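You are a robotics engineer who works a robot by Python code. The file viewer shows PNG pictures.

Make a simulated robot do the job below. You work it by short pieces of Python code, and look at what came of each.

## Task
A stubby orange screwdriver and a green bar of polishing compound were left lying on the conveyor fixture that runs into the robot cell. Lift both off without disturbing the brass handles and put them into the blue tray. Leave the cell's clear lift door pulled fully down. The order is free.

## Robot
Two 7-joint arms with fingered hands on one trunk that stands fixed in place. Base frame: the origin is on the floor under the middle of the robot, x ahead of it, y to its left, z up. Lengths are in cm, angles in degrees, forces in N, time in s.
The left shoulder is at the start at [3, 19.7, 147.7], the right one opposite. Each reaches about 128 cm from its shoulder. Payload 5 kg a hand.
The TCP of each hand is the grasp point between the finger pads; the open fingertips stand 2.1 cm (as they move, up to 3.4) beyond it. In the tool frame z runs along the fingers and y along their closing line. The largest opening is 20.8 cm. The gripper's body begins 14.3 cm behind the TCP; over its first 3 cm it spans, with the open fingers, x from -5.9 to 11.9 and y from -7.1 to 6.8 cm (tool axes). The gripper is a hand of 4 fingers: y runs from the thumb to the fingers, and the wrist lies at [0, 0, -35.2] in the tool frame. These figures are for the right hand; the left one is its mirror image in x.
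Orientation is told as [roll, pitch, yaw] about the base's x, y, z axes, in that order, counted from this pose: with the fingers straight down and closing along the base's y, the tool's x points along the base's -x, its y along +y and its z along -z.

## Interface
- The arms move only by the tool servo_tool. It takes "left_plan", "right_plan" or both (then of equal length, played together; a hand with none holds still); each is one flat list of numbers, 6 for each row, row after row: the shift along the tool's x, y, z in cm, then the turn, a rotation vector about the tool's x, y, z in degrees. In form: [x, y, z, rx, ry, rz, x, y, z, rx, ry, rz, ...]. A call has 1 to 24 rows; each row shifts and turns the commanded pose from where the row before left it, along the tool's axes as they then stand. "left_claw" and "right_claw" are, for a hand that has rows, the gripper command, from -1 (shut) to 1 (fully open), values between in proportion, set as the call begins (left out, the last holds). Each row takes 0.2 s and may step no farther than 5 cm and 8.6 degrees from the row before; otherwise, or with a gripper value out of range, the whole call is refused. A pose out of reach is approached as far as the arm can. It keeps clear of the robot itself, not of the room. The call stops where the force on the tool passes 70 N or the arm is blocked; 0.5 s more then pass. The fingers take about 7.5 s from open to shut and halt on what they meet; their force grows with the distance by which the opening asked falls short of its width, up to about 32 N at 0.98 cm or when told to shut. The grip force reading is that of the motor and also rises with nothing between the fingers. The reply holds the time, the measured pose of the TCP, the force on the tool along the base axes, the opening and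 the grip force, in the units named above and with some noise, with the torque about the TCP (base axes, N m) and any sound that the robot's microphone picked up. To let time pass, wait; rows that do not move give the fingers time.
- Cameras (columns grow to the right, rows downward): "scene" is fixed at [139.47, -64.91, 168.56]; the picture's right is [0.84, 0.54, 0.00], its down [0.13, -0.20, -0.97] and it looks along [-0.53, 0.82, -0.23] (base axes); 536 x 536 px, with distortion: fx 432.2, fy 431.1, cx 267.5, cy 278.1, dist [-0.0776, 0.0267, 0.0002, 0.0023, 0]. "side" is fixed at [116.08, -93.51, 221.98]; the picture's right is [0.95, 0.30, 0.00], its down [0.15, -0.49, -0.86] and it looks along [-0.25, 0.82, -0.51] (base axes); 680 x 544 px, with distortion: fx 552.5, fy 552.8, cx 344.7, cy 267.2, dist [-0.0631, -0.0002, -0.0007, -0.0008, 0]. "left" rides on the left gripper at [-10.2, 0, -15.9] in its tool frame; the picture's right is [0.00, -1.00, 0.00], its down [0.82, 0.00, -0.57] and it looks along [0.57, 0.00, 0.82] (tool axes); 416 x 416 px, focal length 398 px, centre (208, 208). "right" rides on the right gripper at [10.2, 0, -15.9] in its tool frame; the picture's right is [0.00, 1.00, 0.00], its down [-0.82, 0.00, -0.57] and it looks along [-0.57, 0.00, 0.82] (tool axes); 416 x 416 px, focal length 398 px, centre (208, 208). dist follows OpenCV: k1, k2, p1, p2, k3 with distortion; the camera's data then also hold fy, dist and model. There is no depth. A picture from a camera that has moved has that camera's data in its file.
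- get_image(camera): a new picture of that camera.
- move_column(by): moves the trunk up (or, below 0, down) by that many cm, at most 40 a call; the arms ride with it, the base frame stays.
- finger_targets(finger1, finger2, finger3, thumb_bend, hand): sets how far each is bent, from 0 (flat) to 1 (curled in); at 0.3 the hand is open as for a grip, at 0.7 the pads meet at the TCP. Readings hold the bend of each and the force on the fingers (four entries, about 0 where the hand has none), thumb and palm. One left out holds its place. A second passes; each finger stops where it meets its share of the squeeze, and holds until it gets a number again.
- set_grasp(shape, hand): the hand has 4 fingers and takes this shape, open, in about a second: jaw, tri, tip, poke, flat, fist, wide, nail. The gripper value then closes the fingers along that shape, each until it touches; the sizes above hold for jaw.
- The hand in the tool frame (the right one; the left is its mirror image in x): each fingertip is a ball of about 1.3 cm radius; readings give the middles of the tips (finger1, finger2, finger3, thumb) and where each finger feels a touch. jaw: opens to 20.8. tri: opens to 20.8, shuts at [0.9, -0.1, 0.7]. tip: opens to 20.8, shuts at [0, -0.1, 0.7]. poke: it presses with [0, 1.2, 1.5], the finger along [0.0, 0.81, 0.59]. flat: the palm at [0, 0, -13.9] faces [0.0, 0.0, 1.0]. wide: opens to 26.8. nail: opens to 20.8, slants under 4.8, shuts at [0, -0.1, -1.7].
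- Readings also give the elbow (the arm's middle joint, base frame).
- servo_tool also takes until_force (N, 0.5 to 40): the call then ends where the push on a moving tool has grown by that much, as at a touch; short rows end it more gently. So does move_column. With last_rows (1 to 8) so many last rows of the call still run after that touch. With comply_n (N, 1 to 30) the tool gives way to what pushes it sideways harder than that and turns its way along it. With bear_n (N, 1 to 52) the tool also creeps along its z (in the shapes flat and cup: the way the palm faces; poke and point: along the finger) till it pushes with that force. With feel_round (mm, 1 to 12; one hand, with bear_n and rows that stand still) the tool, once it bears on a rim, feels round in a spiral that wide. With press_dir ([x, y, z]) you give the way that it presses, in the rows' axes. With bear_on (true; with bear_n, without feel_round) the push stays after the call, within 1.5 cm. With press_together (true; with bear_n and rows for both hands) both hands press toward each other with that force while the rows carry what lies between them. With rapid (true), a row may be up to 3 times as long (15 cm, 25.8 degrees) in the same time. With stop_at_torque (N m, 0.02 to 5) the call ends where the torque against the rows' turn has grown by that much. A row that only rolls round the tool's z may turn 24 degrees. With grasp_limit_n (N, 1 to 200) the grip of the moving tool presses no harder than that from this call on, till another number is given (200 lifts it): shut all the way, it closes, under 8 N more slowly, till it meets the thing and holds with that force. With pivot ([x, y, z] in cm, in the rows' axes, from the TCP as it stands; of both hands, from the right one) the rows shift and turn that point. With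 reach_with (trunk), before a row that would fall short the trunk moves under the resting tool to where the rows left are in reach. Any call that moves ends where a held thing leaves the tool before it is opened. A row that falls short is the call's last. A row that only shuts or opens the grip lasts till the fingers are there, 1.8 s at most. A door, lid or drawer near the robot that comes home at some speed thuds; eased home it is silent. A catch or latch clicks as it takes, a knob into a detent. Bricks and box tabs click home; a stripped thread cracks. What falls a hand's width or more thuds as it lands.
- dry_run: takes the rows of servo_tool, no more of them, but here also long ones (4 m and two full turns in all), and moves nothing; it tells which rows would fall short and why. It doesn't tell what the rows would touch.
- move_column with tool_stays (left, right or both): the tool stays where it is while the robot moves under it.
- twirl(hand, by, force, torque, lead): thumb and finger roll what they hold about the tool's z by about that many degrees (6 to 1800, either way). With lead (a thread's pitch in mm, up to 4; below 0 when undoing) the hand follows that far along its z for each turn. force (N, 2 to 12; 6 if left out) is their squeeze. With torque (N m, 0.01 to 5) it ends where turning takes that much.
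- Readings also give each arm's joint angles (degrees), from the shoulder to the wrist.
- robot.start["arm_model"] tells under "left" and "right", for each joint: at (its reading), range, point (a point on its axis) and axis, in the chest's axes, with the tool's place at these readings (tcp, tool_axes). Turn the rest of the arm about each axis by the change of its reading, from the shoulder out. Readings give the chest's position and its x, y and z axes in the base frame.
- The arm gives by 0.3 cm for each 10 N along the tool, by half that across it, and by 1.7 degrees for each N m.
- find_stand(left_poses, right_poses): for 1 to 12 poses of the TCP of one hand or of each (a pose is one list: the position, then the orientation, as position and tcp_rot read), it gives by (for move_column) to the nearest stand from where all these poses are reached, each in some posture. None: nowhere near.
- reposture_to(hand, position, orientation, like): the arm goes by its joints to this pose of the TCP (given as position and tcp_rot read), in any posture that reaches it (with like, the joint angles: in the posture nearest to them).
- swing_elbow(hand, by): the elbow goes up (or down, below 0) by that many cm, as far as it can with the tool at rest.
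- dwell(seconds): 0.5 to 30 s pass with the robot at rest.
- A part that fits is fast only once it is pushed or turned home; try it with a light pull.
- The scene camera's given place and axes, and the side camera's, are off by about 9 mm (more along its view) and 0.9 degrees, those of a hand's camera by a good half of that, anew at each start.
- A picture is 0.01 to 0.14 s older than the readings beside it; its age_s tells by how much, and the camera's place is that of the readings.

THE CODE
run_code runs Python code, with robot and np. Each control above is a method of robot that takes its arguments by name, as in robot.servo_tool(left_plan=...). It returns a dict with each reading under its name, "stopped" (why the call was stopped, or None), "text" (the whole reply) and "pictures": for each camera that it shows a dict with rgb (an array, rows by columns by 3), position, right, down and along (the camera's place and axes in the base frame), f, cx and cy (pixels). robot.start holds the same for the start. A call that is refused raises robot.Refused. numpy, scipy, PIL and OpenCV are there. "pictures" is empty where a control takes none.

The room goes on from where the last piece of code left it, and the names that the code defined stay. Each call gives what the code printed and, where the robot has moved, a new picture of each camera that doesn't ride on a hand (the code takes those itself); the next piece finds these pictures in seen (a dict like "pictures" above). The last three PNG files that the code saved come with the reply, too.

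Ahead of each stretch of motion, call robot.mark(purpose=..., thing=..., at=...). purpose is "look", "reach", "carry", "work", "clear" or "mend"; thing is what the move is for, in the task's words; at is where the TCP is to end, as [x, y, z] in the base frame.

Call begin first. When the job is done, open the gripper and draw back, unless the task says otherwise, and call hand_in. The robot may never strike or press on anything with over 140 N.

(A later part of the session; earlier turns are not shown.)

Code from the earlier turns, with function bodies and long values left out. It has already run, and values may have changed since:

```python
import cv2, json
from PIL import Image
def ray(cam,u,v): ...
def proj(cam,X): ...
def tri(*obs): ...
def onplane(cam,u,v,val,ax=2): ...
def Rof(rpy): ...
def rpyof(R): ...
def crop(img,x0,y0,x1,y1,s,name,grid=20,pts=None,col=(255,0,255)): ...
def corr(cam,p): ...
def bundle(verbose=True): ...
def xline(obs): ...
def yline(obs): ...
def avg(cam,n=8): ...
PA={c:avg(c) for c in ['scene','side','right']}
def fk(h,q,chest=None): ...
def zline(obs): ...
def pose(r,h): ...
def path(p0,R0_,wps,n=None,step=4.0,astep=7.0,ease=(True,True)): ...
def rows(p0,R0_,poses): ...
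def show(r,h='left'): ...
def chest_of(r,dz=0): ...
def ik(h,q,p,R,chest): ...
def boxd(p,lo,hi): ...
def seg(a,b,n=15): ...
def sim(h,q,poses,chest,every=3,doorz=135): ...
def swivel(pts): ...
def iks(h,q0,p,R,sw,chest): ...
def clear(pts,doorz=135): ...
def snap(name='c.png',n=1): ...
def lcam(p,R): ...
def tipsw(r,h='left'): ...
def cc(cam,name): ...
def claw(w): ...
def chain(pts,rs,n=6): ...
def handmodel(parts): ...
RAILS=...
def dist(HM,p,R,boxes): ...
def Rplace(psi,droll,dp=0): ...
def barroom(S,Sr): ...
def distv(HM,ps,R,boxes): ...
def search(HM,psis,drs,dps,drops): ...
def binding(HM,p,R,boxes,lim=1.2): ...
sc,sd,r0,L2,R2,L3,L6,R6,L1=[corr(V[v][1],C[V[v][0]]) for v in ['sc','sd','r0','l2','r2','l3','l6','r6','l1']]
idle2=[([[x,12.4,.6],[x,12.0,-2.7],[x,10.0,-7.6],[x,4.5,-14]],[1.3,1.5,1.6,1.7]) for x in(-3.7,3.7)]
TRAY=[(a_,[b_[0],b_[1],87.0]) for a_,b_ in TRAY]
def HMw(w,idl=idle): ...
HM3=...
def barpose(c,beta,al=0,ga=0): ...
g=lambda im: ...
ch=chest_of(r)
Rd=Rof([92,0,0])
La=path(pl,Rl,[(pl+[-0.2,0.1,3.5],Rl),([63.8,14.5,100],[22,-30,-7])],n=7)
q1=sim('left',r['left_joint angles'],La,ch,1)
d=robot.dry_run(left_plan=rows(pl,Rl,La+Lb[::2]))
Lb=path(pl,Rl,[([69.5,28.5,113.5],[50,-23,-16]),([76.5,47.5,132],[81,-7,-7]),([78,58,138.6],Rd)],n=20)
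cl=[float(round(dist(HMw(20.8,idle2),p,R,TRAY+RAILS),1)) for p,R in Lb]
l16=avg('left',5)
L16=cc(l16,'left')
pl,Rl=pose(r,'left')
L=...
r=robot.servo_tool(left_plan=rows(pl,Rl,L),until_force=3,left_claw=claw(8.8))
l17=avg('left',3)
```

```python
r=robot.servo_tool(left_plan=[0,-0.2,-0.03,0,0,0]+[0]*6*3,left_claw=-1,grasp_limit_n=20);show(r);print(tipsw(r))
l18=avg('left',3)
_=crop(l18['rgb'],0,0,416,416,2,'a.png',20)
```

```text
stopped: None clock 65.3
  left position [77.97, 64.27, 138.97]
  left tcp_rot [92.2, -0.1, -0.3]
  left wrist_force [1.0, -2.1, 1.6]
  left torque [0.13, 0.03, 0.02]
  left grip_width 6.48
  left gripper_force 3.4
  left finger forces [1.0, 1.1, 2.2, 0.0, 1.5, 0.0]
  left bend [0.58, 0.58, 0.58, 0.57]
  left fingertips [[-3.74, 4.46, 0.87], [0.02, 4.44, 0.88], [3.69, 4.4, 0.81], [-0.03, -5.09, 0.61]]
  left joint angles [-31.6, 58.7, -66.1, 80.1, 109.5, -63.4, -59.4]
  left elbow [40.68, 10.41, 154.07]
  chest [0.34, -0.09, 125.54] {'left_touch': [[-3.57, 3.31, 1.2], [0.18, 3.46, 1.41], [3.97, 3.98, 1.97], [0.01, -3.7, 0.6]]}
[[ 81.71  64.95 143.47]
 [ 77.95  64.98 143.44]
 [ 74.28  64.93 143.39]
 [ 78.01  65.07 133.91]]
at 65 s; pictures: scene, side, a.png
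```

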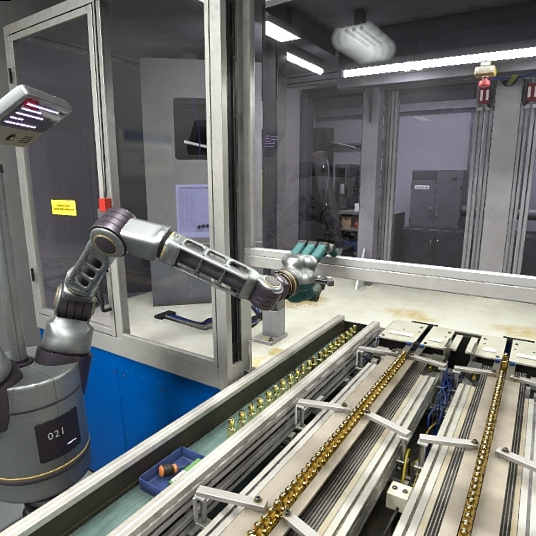

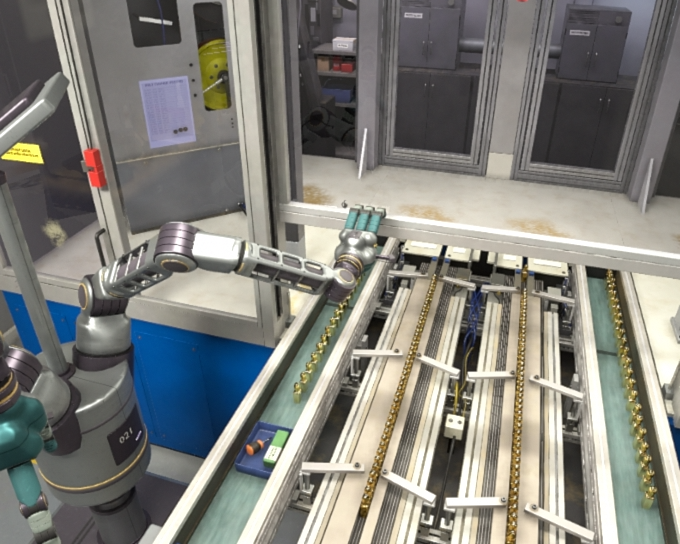

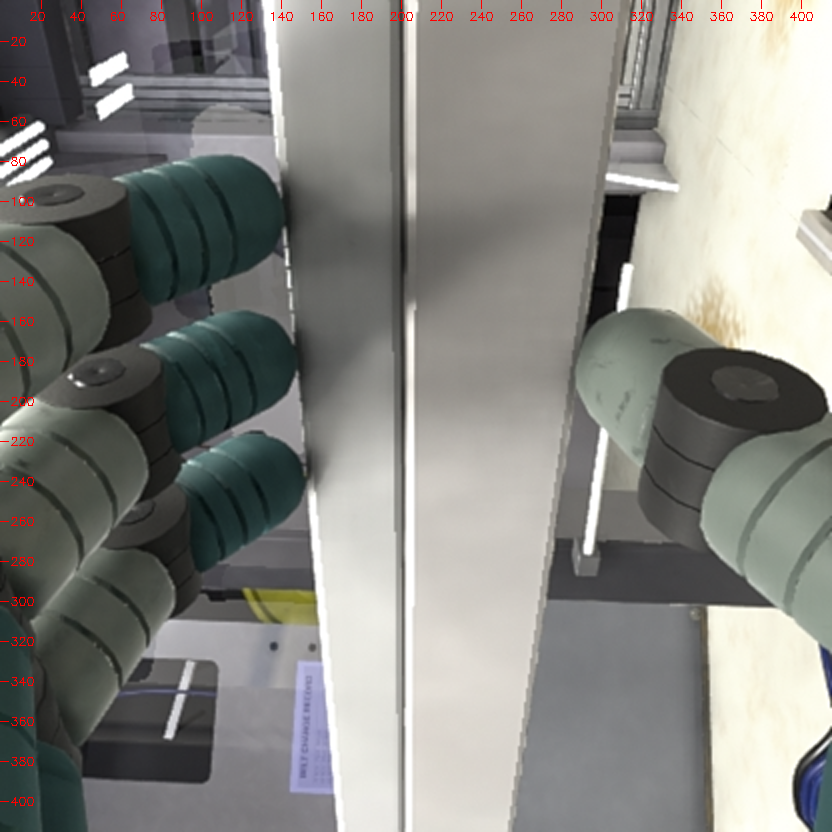

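```python
robot.mark(purpose='work',thing='clear lift door',at=[78,64.3,107.8])
pl,Rl=pose(r,'left')
L=path(pl,Rl,[(pl+[0,0,-4],Rl)],n=8,ease=(True,False))
r=robot.servo_tool(left_plan=rows(pl,Rl,L),until_force=30);show(r);print(tipsw(r));print(r['text'][-300:])
l19=avg('left',3)
_=crop(l19['rgb'],0,0,416,416,2,'a.png',20)
```

```text
stopped: None clock 67.5
  left position [78.05, 64.29, 135.08]
  left tcp_rot [92.6, -0.3, 0.2]
  left wrist_force [2.1, 0.5, 9.0]
  left torque [0.31, 0.08, -0.06]
  left grip_width 6.22
  left gripper_force 19.3
  left finger forces [9.3, 8.9, 7.3, 0.0, 16.3, 0.0]
  left bend [0.58, 0.58, 0.58, 0.58]
  left fingertips [[-3.74, 4.46, 0.87], [0.02, 4.44, 0.88], [3.65, 4.5, 0.97], [0.05, -4.77, 0.61]]
  left joint angles [-30.0, 61.3, -64.8, 80.8, 109.2, -63.7, -55.5]
  left elbow [42.16, 9.97, 151.86]
  chest [0.32, -0.1, 125.53] {'left_touch': [[-3.71, 3.33, 1.1], [-0.02, 3.41, 1.07], [3.73, 3.39, 1.1], [0.03, -3.49, 0.65]]}
[[ 81.76  64.97 139.59]
 [ 78.    64.97 139.56]
 [ 74.37  65.04 139.6 ]
 [ 78.02  65.12 130.34]]
6, -6.3, -22.3, 94.6, -21.5, 85.4, -155.2]
right_elbow: [1.83, -37.6, 170.09]
left joints allow a turn about the tool's z of: [110.0, -250.0]
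trunk travel left (down, up): [-11.0, 38.0]
chest position: [0.32, -0.1, 125.53]
chest axes: [[1.0, 0.0, -0.0032], [0.0, 1.0, 0.0012], [0.0032, -0.0012, 1.0]]
at 68 s; pictures: scene, side, a.png
```

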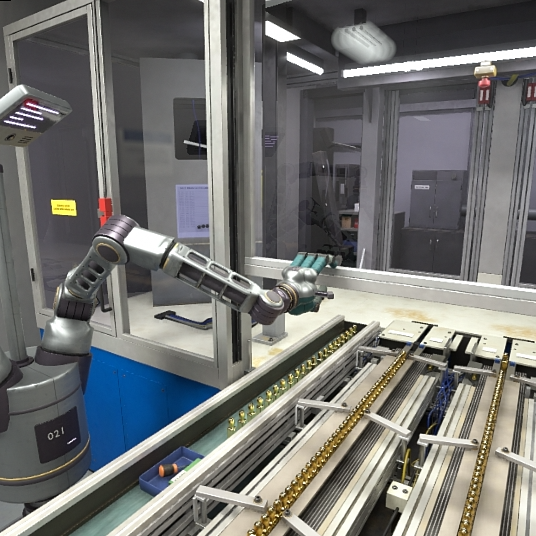

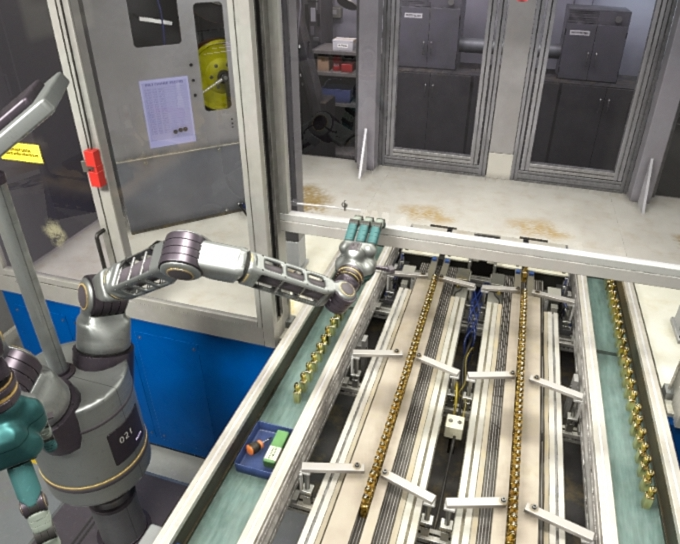

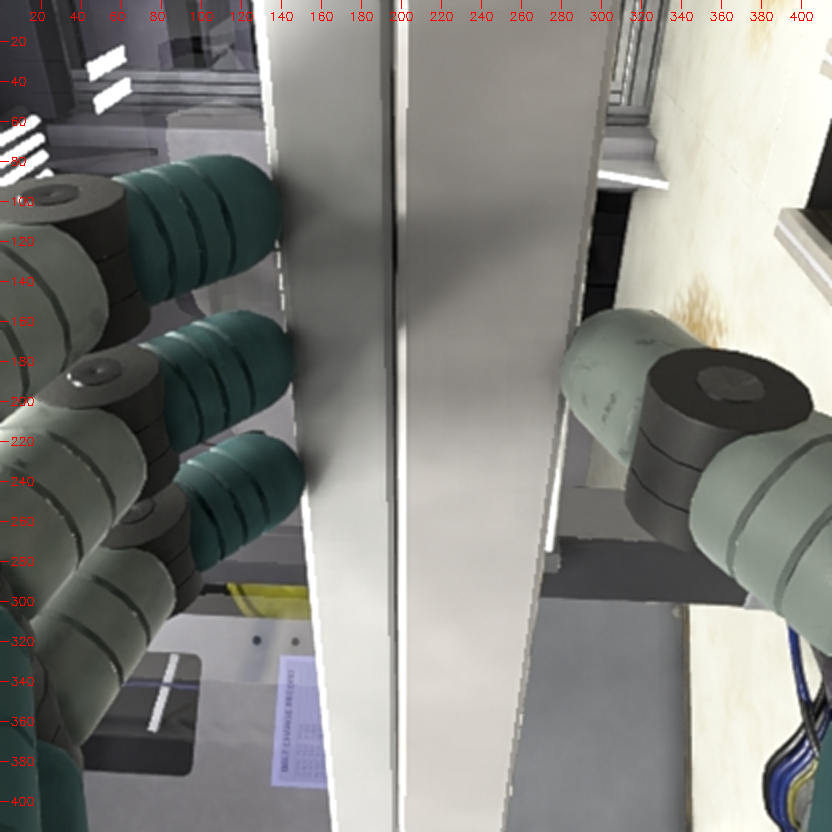

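```python
pl,Rl=pose(r,'left')
Rc=Rof([92.15,-0.1,0])
L=path(pl,Rc,[([pl[0],pl[1],110.3],Rc)],n=18)
r=robot.servo_tool(left_plan=rows(pl,Rc,L));show(r);print(tipsw(r))
if not r['stopped'] and r['left_wrist_force'][2]<18 and r['left_grip_width']>5.5:
    pl,Rl=pose(r,'left')
    L=path(pl,Rc,[([pl[0],pl[1],106.0],Rc)],n=12,ease=(False,False))
    r=robot.servo_tool(left_plan=rows(pl,Rc,L),until_force=14);show(r);print(tipsw(r))
print(r['text'])
l20=avg('left',3)
_=crop(l20['rgb'],0,0,416,416,3,'a.png',20)
```

```text
stopped: None clock 71.5
  left position [77.93, 64.2, 110.27]
  left tcp_rot [92.8, -0.3, 0.3]
  left wrist_force [-3.1, 1.3, 7.8]
  left torque [0.3, 0.03, -0.05]
  left grip_width 6.23
  left gripper_force 20.0
  left finger forces [9.0, 8.4, 7.1, 0.1, 16.8, 0.0]
  left bend [0.58, 0.58, 0.58, 0.58]
  left fingertips [[-3.74, 4.46, 0.87], [0.02, 4.44, 0.88], [3.65, 4.5, 0.97], [0.05, -4.77, 0.61]]
  left joint angles [-20.1, 79.6, -58.7, 77.1, 113.3, -63.8, -39.9]
  left elbow [48.73, 9.86, 136.12]
  chest [0.29, -0.09, 125.53] {'left_touch': [[-3.73, 3.3, 1.02], [-0.06, 3.34, 1.04], [3.71, 3.53, 1.13], [0.01, -3.44, 0.61]]}
[[ 81.64  64.87 114.79]
 [ 77.88  64.86 114.75]
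 [ 74.25  64.93 114.79]
 [ 77.9   65.04 105.54]]
stopped: stopped in row 9 (left hand): the force on the tool changed by as much as was asked; the commanded pose now lies on the row's line, as far along as the tool got clock 73.7
  left position [77.91, 64.45, 108.5]
  left tcp_rot [93.1, -0.3, 0.3]
  left wrist_force [-0.9, 1.1, 4.8]
  left torque [0.26, -0.03, -0.05]
  left grip_width 6.4
  left gripper_force 20.1
  left finger forces [7.8, 7.7, 6.5, 0.1, 17.4, 0.1]
  left bend [0.58, 0.57, 0.57, 0.58]
  left fingertips [[-3.7, 4.53, 0.81], [-0.02, 4.57, 0.95], [3.69, 4.6, 0.92], [-0.04, -4.56, 0.51]]
  left joint angles [-19.0, 80.8, -57.7, 76.1, 112.9, -64.6, -38.9]
  left elbow [49.16, 10.38, 135.13]
  chest [0.3, -0.09, 125.53] {'left_touch': [[-3.74, 3.46, 1.01], [0.01, 3.5, 1.01], [3.69, 3.49, 1.07], [0.02, -3.34, 0.46]], 'heard': 'thud'}
[[ 81.58  65.03 113.09]
 [ 77.9   65.15 113.11]
 [ 74.19  65.1  113.12]
 [ 77.97  65.21 103.97]]
clock: 73.7
left_position: [77.91, 64.45, 108.5]
left_tcp_rot: [93.1, -0.3, 0.3]
left_wrist_force: [-0.9, 1.1, 4.8]
left_torque: [0.26, -0.03, -0.05]
left_grip_width: 6.4
left_gripper_force: 20.1
left_shape: jaw
left_bend: [0.58, 0.57, 0.57, 0.58]
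left_finger forces: [7.8, 7.7, 6.5, 0.1, 17.4, 0.1]
left_fingertips: [[-3.7, 4.53, 0.81], [-0.02, 4.57, 0.95], [3.69, 4.6, 0.92], [-0.04, -4.56, 0.51]]
left_touch: [[-3.74, 3.46, 1.01], [0.01, 3.5, 1.01], [3.69, 3.49, 1.07], [0.02, -3.34, 0.46]]
left_joint angles: [-19.0, 80.8, -57.7, 76.1, 112.9, -64.6, -38.9]
left_elbow: [49.16, 10.38, 135.13]
right_position: [44.97, -51.03, 135.39]
right_tcp_rot: [-0.2, -0.3, 50.0]
right_wrist_force: [0.0, 0.2, 0.4]
right_torque: [0.05, 0.0, 0.02]
right_grip_width: 20.8
right_gripper_force: 0.1
right_shape: jaw
right_bend: [0.3, 0.3, 0.3, 0.3]
right_finger forces: [0.0, 0.0, 0.1, 0.1, 0.0, 0.0]
right_fingertips: [[3.67, 11.57, 0.85], [0.0, 11.63, 0.89], [-3.74, 11.61, 0.87], [0.0, -11.84, 0.54]]
right_joint angles: [-6.6, -6.3, -22.3, 94.6, -21.5, 85.5, -155.2]
right_elbow: [1.83, -37.6, 170.09]
left joints allow a turn about the tool's z of: [130.0, -230.0]
trunk travel left (down, up): [-11.0, 38.0]
chest position: [0.3, -0.09, 125.53]
chest axes: [[1.0, 0.0, -0.0031], [0.0, 1.0, 0.0011], [0.0031, -0.0011, 1.0]]
heard: thud
stopped in row 9 (left hand): the force on the tool changed by as much as was asked; the commanded pose now lies on the row's line, as far along as the tool got
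at 74 s; pictures: scene, side, a.png
```

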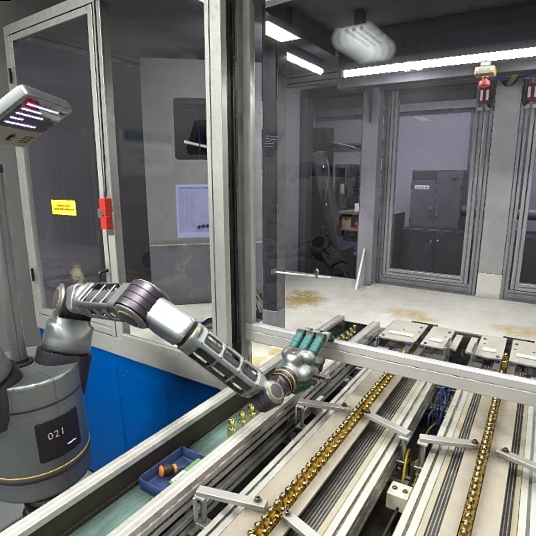

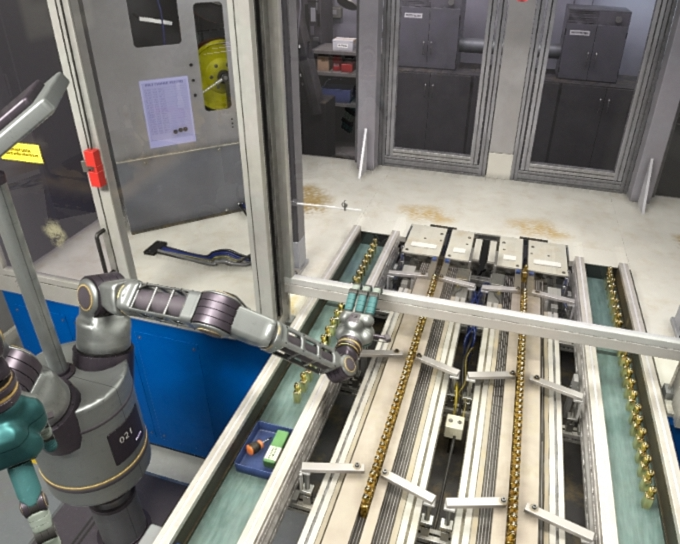

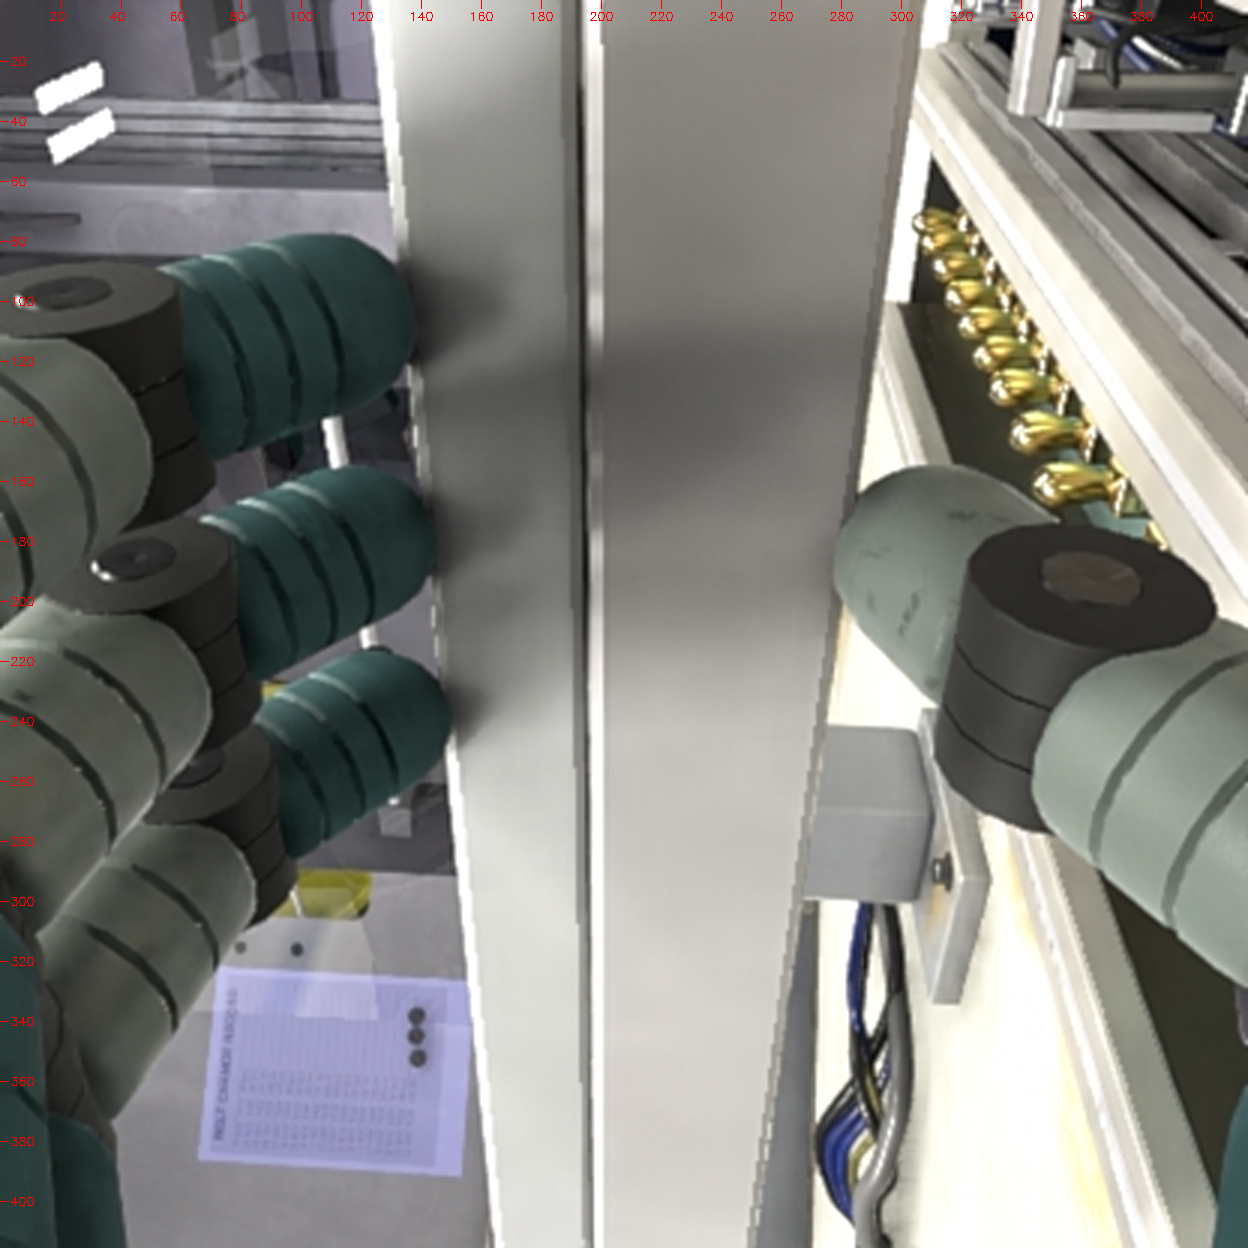

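```python
P20={c:avg(c,6) for c in ['scene','side']}
pts=[[45.61,66.78,104.44],[45.02,64.73,104.44],[52,64.8,104.44]]
a=crop(P20['scene']['rgb'],225,312,285,377,11,None,10,proj(sc,pts));b=crop(P20['side']['rgb'],265,265,325,330,11,None,10,proj(sd,pts))
a2=crop(PA['scene']['rgb'],225,312,285,377,11,None,10,proj(sc,pts));b2=crop(PA['side']['rgb'],265,265,325,330,11,None,10,proj(sd,pts))
Image.fromarray(np.vstack([np.hstack([a,b]),np.hstack([a2,b2])])).save('a.png')
```

```text
at 74 s; pictures: a.png
```

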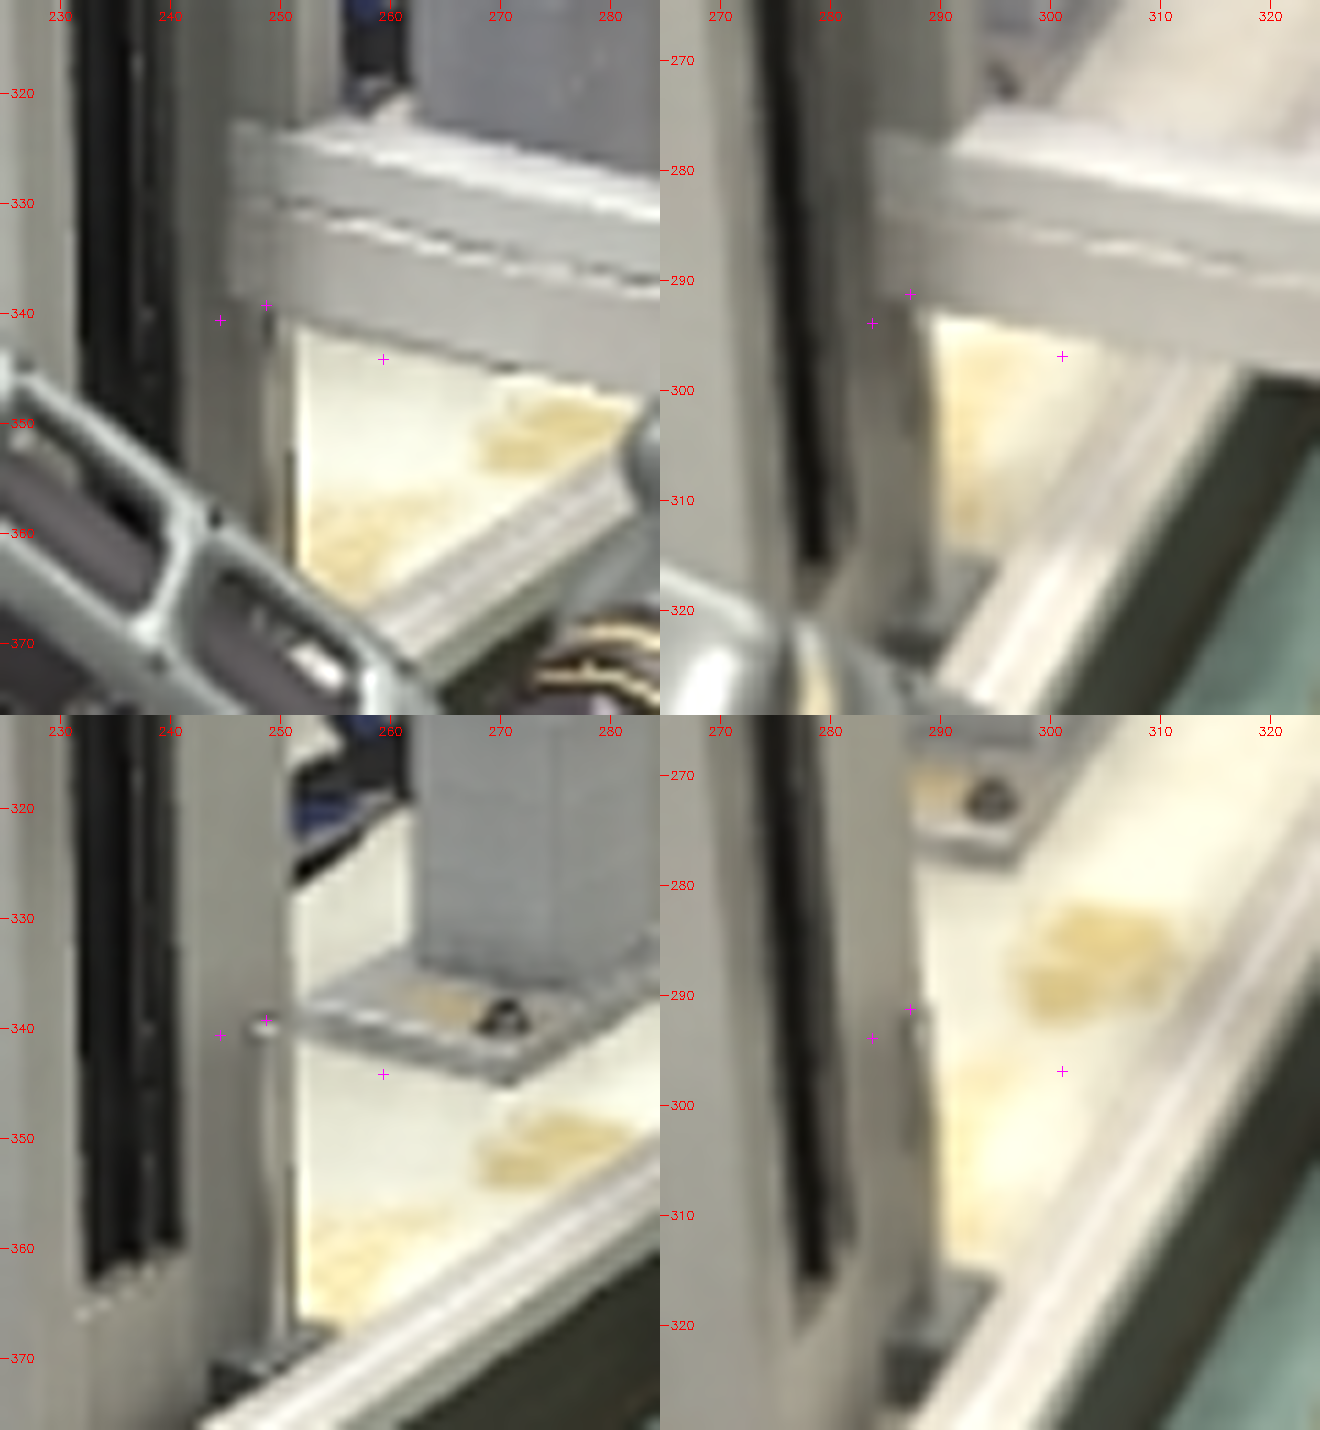

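```python
pl,Rl=pose(r,'left')
robot.mark(purpose='work',thing='clear lift door',at=[78,64.3,107.6])
L=path(pl,Rl,[(pl+[0,0,-1.4],Rl)],n=8,ease=(False,False))
r=robot.servo_tool(left_plan=rows(pl,Rl,L),until_force=27);show(r);print(tipsw(r))
P21={c:avg(c,6) for c in ['scene','side']}
def shift(a,b,box):
    x0,y0,x1,y1=box
    A=cv2.cvtColor(a[y0:y1,x0:x1],cv2.COLOR_RGB2GRAY).astype(np.float32);B=cv2.cvtColor(b[y0:y1,x0:x1],cv2.COLOR_RGB2GRAY).astype(np.float32)
    M=np.eye(2,3,dtype=np.float32);cc_,M=cv2.findTransformECC(A,B,M,cv2.MOTION_TRANSLATION);return round(cc_,3),M[:,2],np.abs(A-B).max()
print(shift(P20['scene']['rgb'],P21['scene']['rgb'],(243,320,275,348)),shift(P20['side']['rgb'],P21['side']['rgb'],(610,325,640,358)))
a=crop(P21['scene']['rgb'],225,312,285,377,11,None,10,proj(sc,pts));b=crop(P21['side']['rgb'],265,265,325,330,11,None,10,proj(sd,pts))
Image.fromarray(np.hstack([a,b])).save('a.png')
```

```text
stopped: None clock 75.6
  left position [78.07, 64.28, 108.22]
  left tcp_rot [93.6, -0.5, 0.0]
  left wrist_force [-2.9, 1.2, 24.5]
  left torque [0.6, -0.03, -0.02]
  left grip_width 6.4
  left gripper_force 19.8
  left finger forces [11.9, 10.9, 10.7, 0.1, 9.4, 0.0]
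  left bend [0.56, 0.56, 0.56, 0.59]
  left fingertips [[-3.72, 4.81, 0.88], [0.01, 4.83, 0.93], [3.74, 4.83, 0.86], [0.03, -4.28, 0.48]]
  left joint angles [-18.6, 81.4, -57.6, 75.8, 112.5, -64.8, -38.0]
  left elbow [49.52, 9.99, 134.38]
  chest [0.22, -0.22, 125.7] {'left_touch': [[-3.65, 3.77, 1.16], [-0.06, 3.89, 1.14], [3.74, 3.92, 1.2], [-0.04, -3.03, 0.53]]}
[[ 81.75  64.86 113.11]
 [ 78.02  64.9  113.1 ]
 [ 74.29  64.84 113.06]
 [ 78.08  65.03 103.98]]
(1.0, array([ 0.02, -0.01], dtype=float32), np.float32(3.0)) (1.0, array([0., 0.], dtype=float32), np.float32(2.0))
at 76 s; pictures: scene, side, a.png
```

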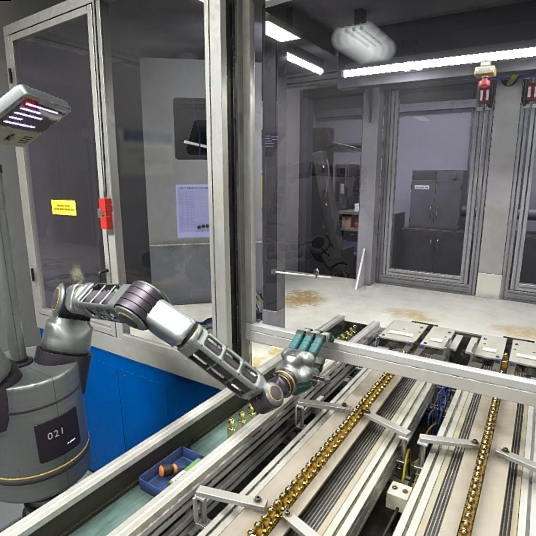

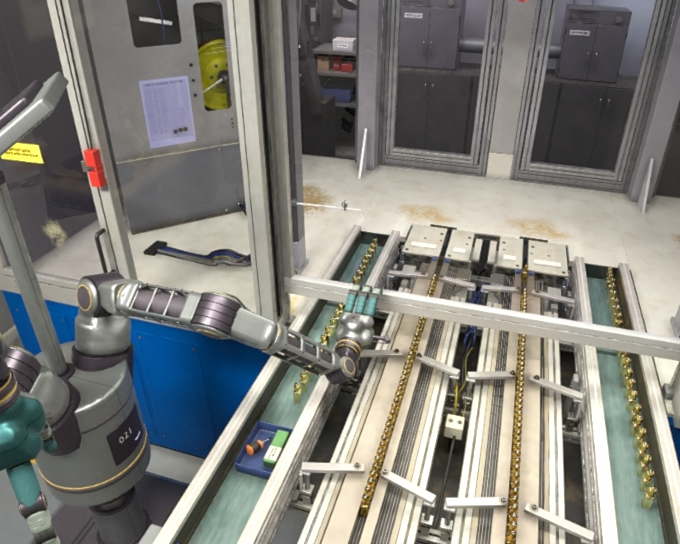

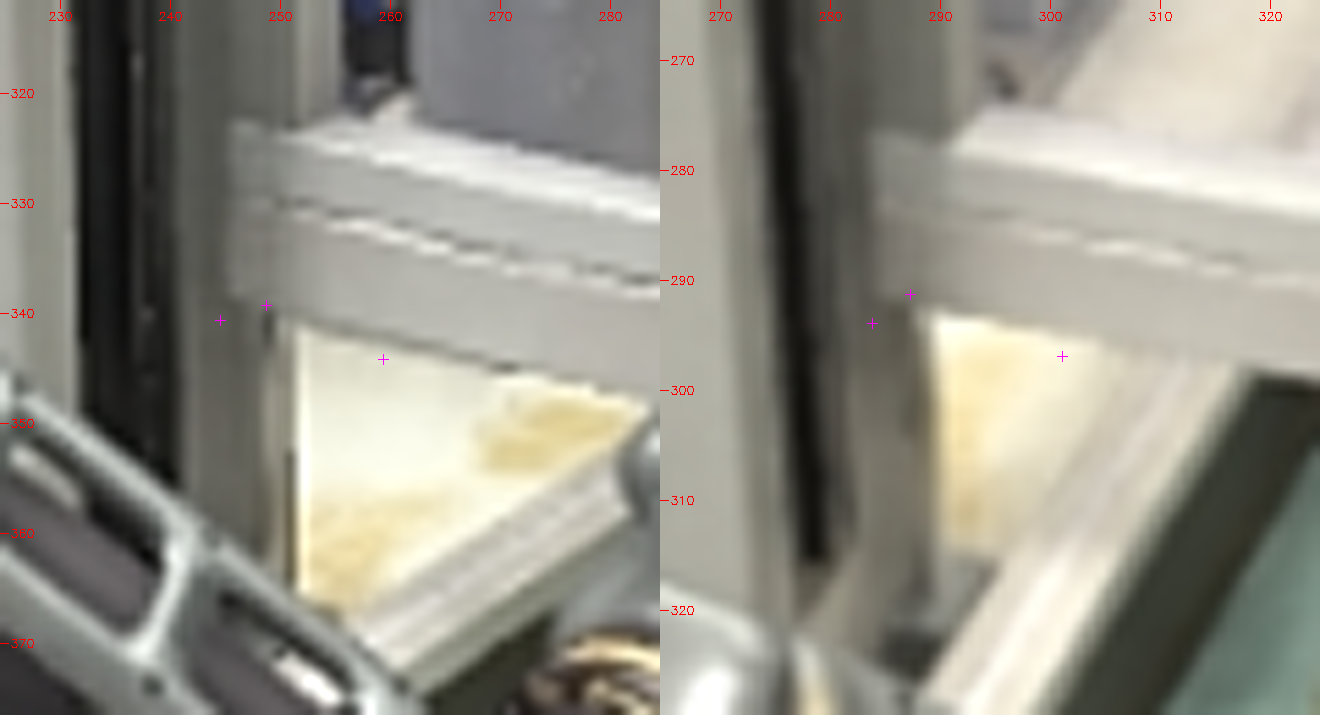

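```python
end=np.array([72,40,124.])
robot.mark(purpose='clear',thing='clear lift door',at=end.tolist())
r=robot.servo_tool(left_plan=[0,0.3,0,0,0,0, 0,0.3,0,0,0,0]+[0]*6*3,left_claw=claw(10));show(r)
if max(r['left_finger forces'])<3:
    pl,Rl=pose(r,'left')
    La=path(pl,Rl,[(pl+[0,-5,0.2],Rl)],n=4,ease=(True,False))
    Lb=path(*La[-1],[(pl+[-0.7,-9,3.5],Rl),(end,[82,0,0])],n=9,ease=(False,True))
    rw=rows(pl,Rl,La+Lb);d=robot.dry_run(left_plan=rw);print(d['text'])
    if 'every row' in d['text']:
        r=robot.servo_tool(left_plan=rw,left_claw=claw(16));show(r)
P22={c:avg(c,6) for c in ['scene','side']}
print(shift(P21['scene']['rgb'],P22['scene']['rgb'],(243,320,275,348)),shift(P21['side']['rgb'],P22['side']['rgb'],(610,325,640,358)))
l22,r22=snap(n=4)
D=[np.clip(np.abs(P22[c]['rgb'].astype(int)-PA[c]['rgb'])*3,0,255).astype(np.uint8) for c in ['scene','side']]
Image.fromarray(np.hstack([D[0][276:536,100:],D[1][220:480+0,220:]])).resize((1792,520)).save('a.png')
Image.fromarray(np.hstack([crop(PA['side']['rgb'],225,320,445,544,4,None,0),crop(P22['side']['rgb'],225,320,445,544,4,None,0)])).save('b.png')
```

```text
stopped: None clock 77.0
  left position [78.13, 64.24, 107.55]
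  left tcp_rot [92.0, -0.4, -0.2]
  left wrist_force [0.2, 0.1, -0.4]
  left torque [-0.02, 0.02, -0.02]
  left grip_width 10.07
  left gripper_force 0.1
  left finger forces [0.1, 0.0, 0.1, 0.0, 0.0, 0.1]
  left bend [0.5, 0.5, 0.5, 0.51]
  left fingertips [[-3.72, 6.42, 0.95], [-0.05, 6.42, 0.8], [3.66, 6.53, 0.82], [-0.02, -6.44, 0.6]]
  left joint angles [-18.9, 80.6, -57.0, 76.5, 112.6, -63.9, -38.4]
  left elbow [49.18, 10.3, 135.2]
  chest [0.48, -0.11, 125.55] {}
every row is in reach
left fingertips at the last pose, as now bent (base frame): [[75.8, 41.7, 130.3], [72.1, 41.6, 130.3], [68.4, 41.6, 130.4], [72.1, 39.6, 117.6]]
stopped: None clock 80.2
  left position [72.13, 39.9, 124.21]
  left tcp_rot [81.8, 0.1, 0.0]
  left wrist_force [0.6, -0.3, -0.2]
  left torque [-0.03, 0.02, 0.04]
  left grip_width 15.96
  left gripper_force 0.0
  left finger forces [0.0, 0.0, 0.0, 0.0, 0.0, 0.0]
  left bend [0.39, 0.39, 0.39, 0.4]
  left fingertips [[-3.69, 9.24, 0.88], [-0.05, 9.22, 0.93], [3.77, 9.34, 0.9], [0.01, -9.5, 0.61]]
  left joint angles [-45.2, 61.0, -52.1, 91.5, 121.2, -76.0, -50.9]
  left elbow [35.83, 0.22, 155.07]
  chest [0.46, -0.26, 125.66] {}
(0.67, array([3.77, 0.57], dtype=float32), np.float32(173.0)) (1.0, array([-0.01, -0.  ], dtype=float32), np.float32(2.0))
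at 80 s; pictures: scene, side, c.png, a.png, b.png
```

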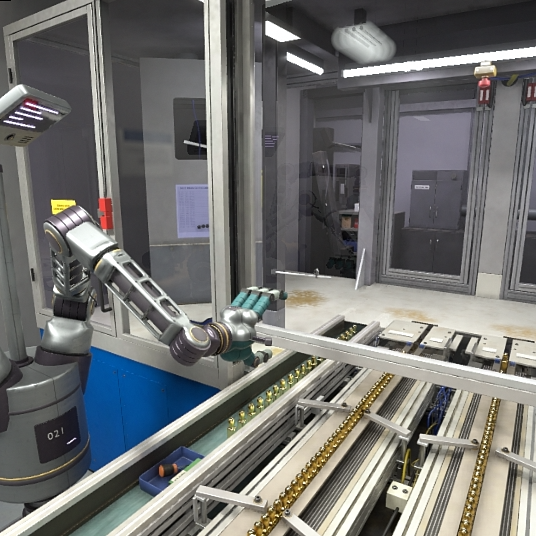

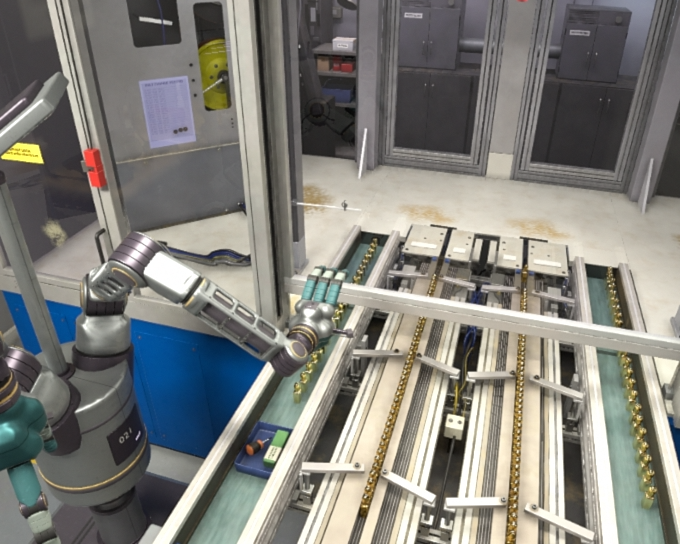

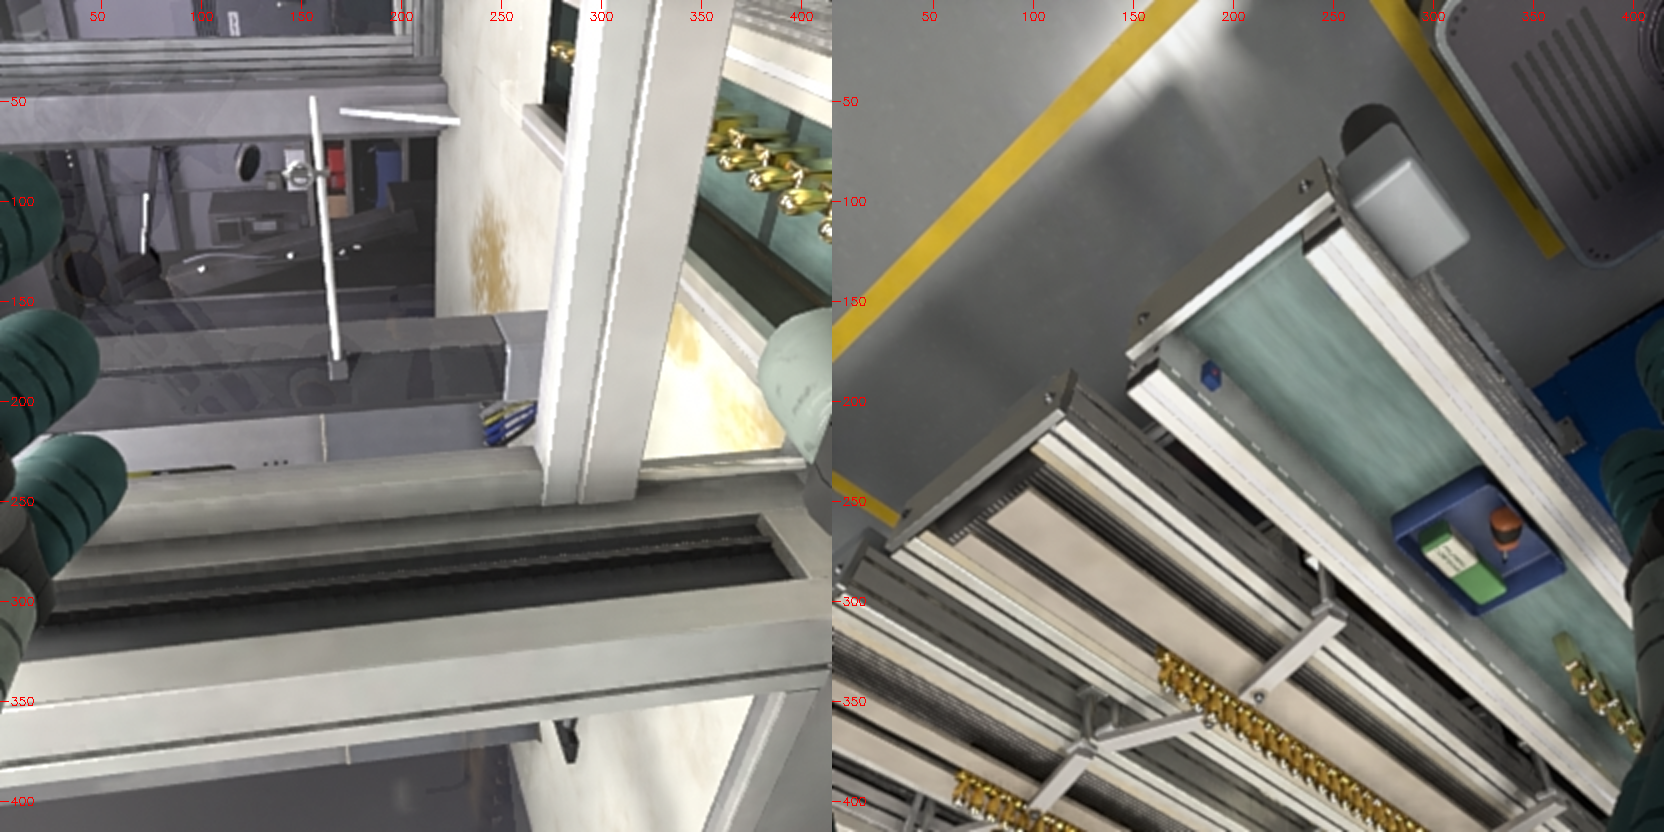

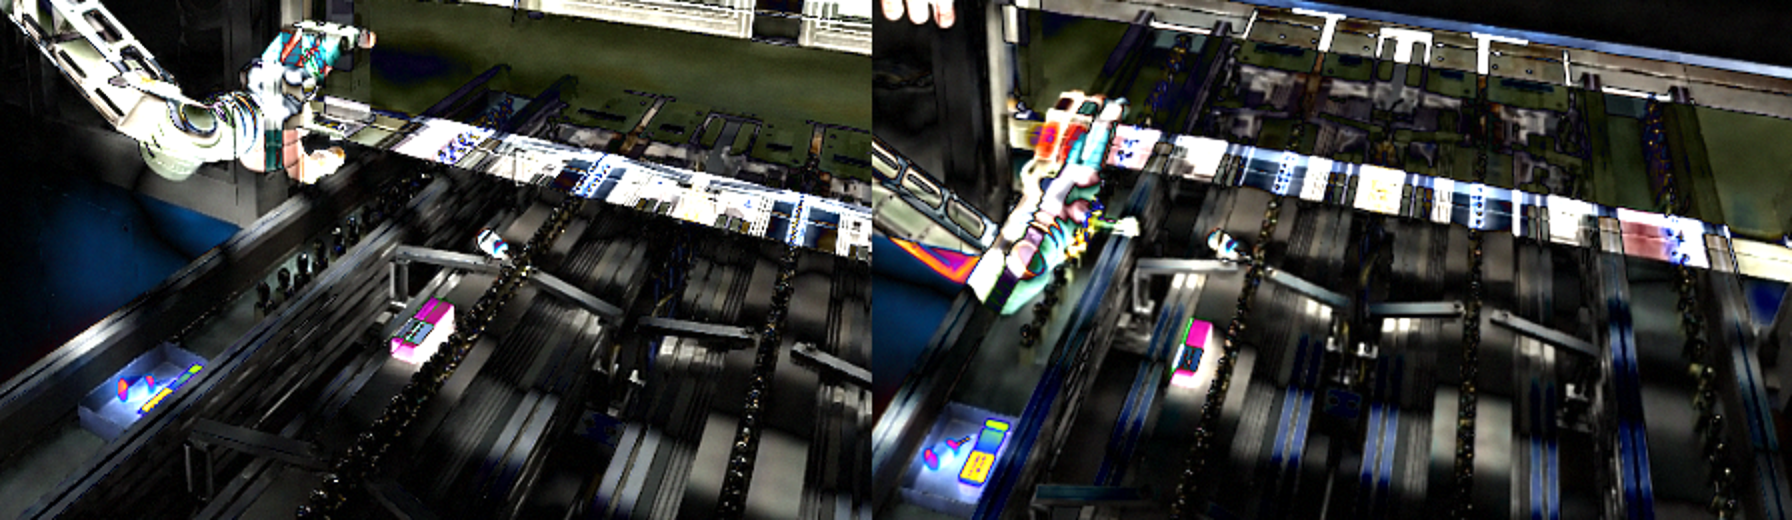

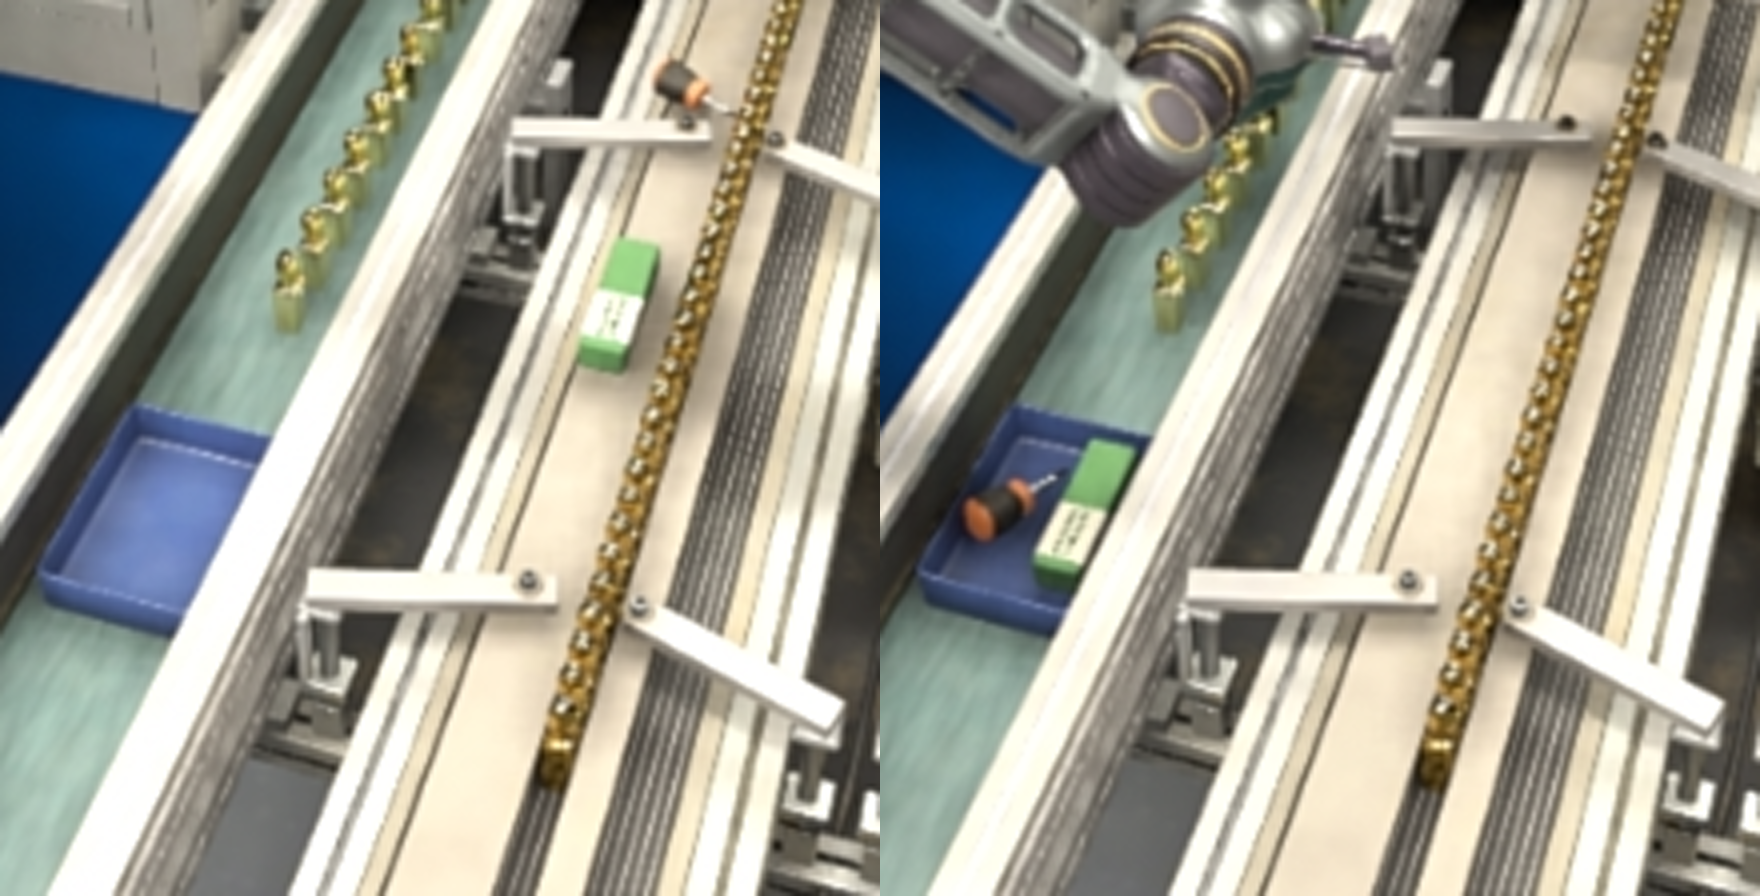

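Request:
hand_in()

```text
Handed in.
```

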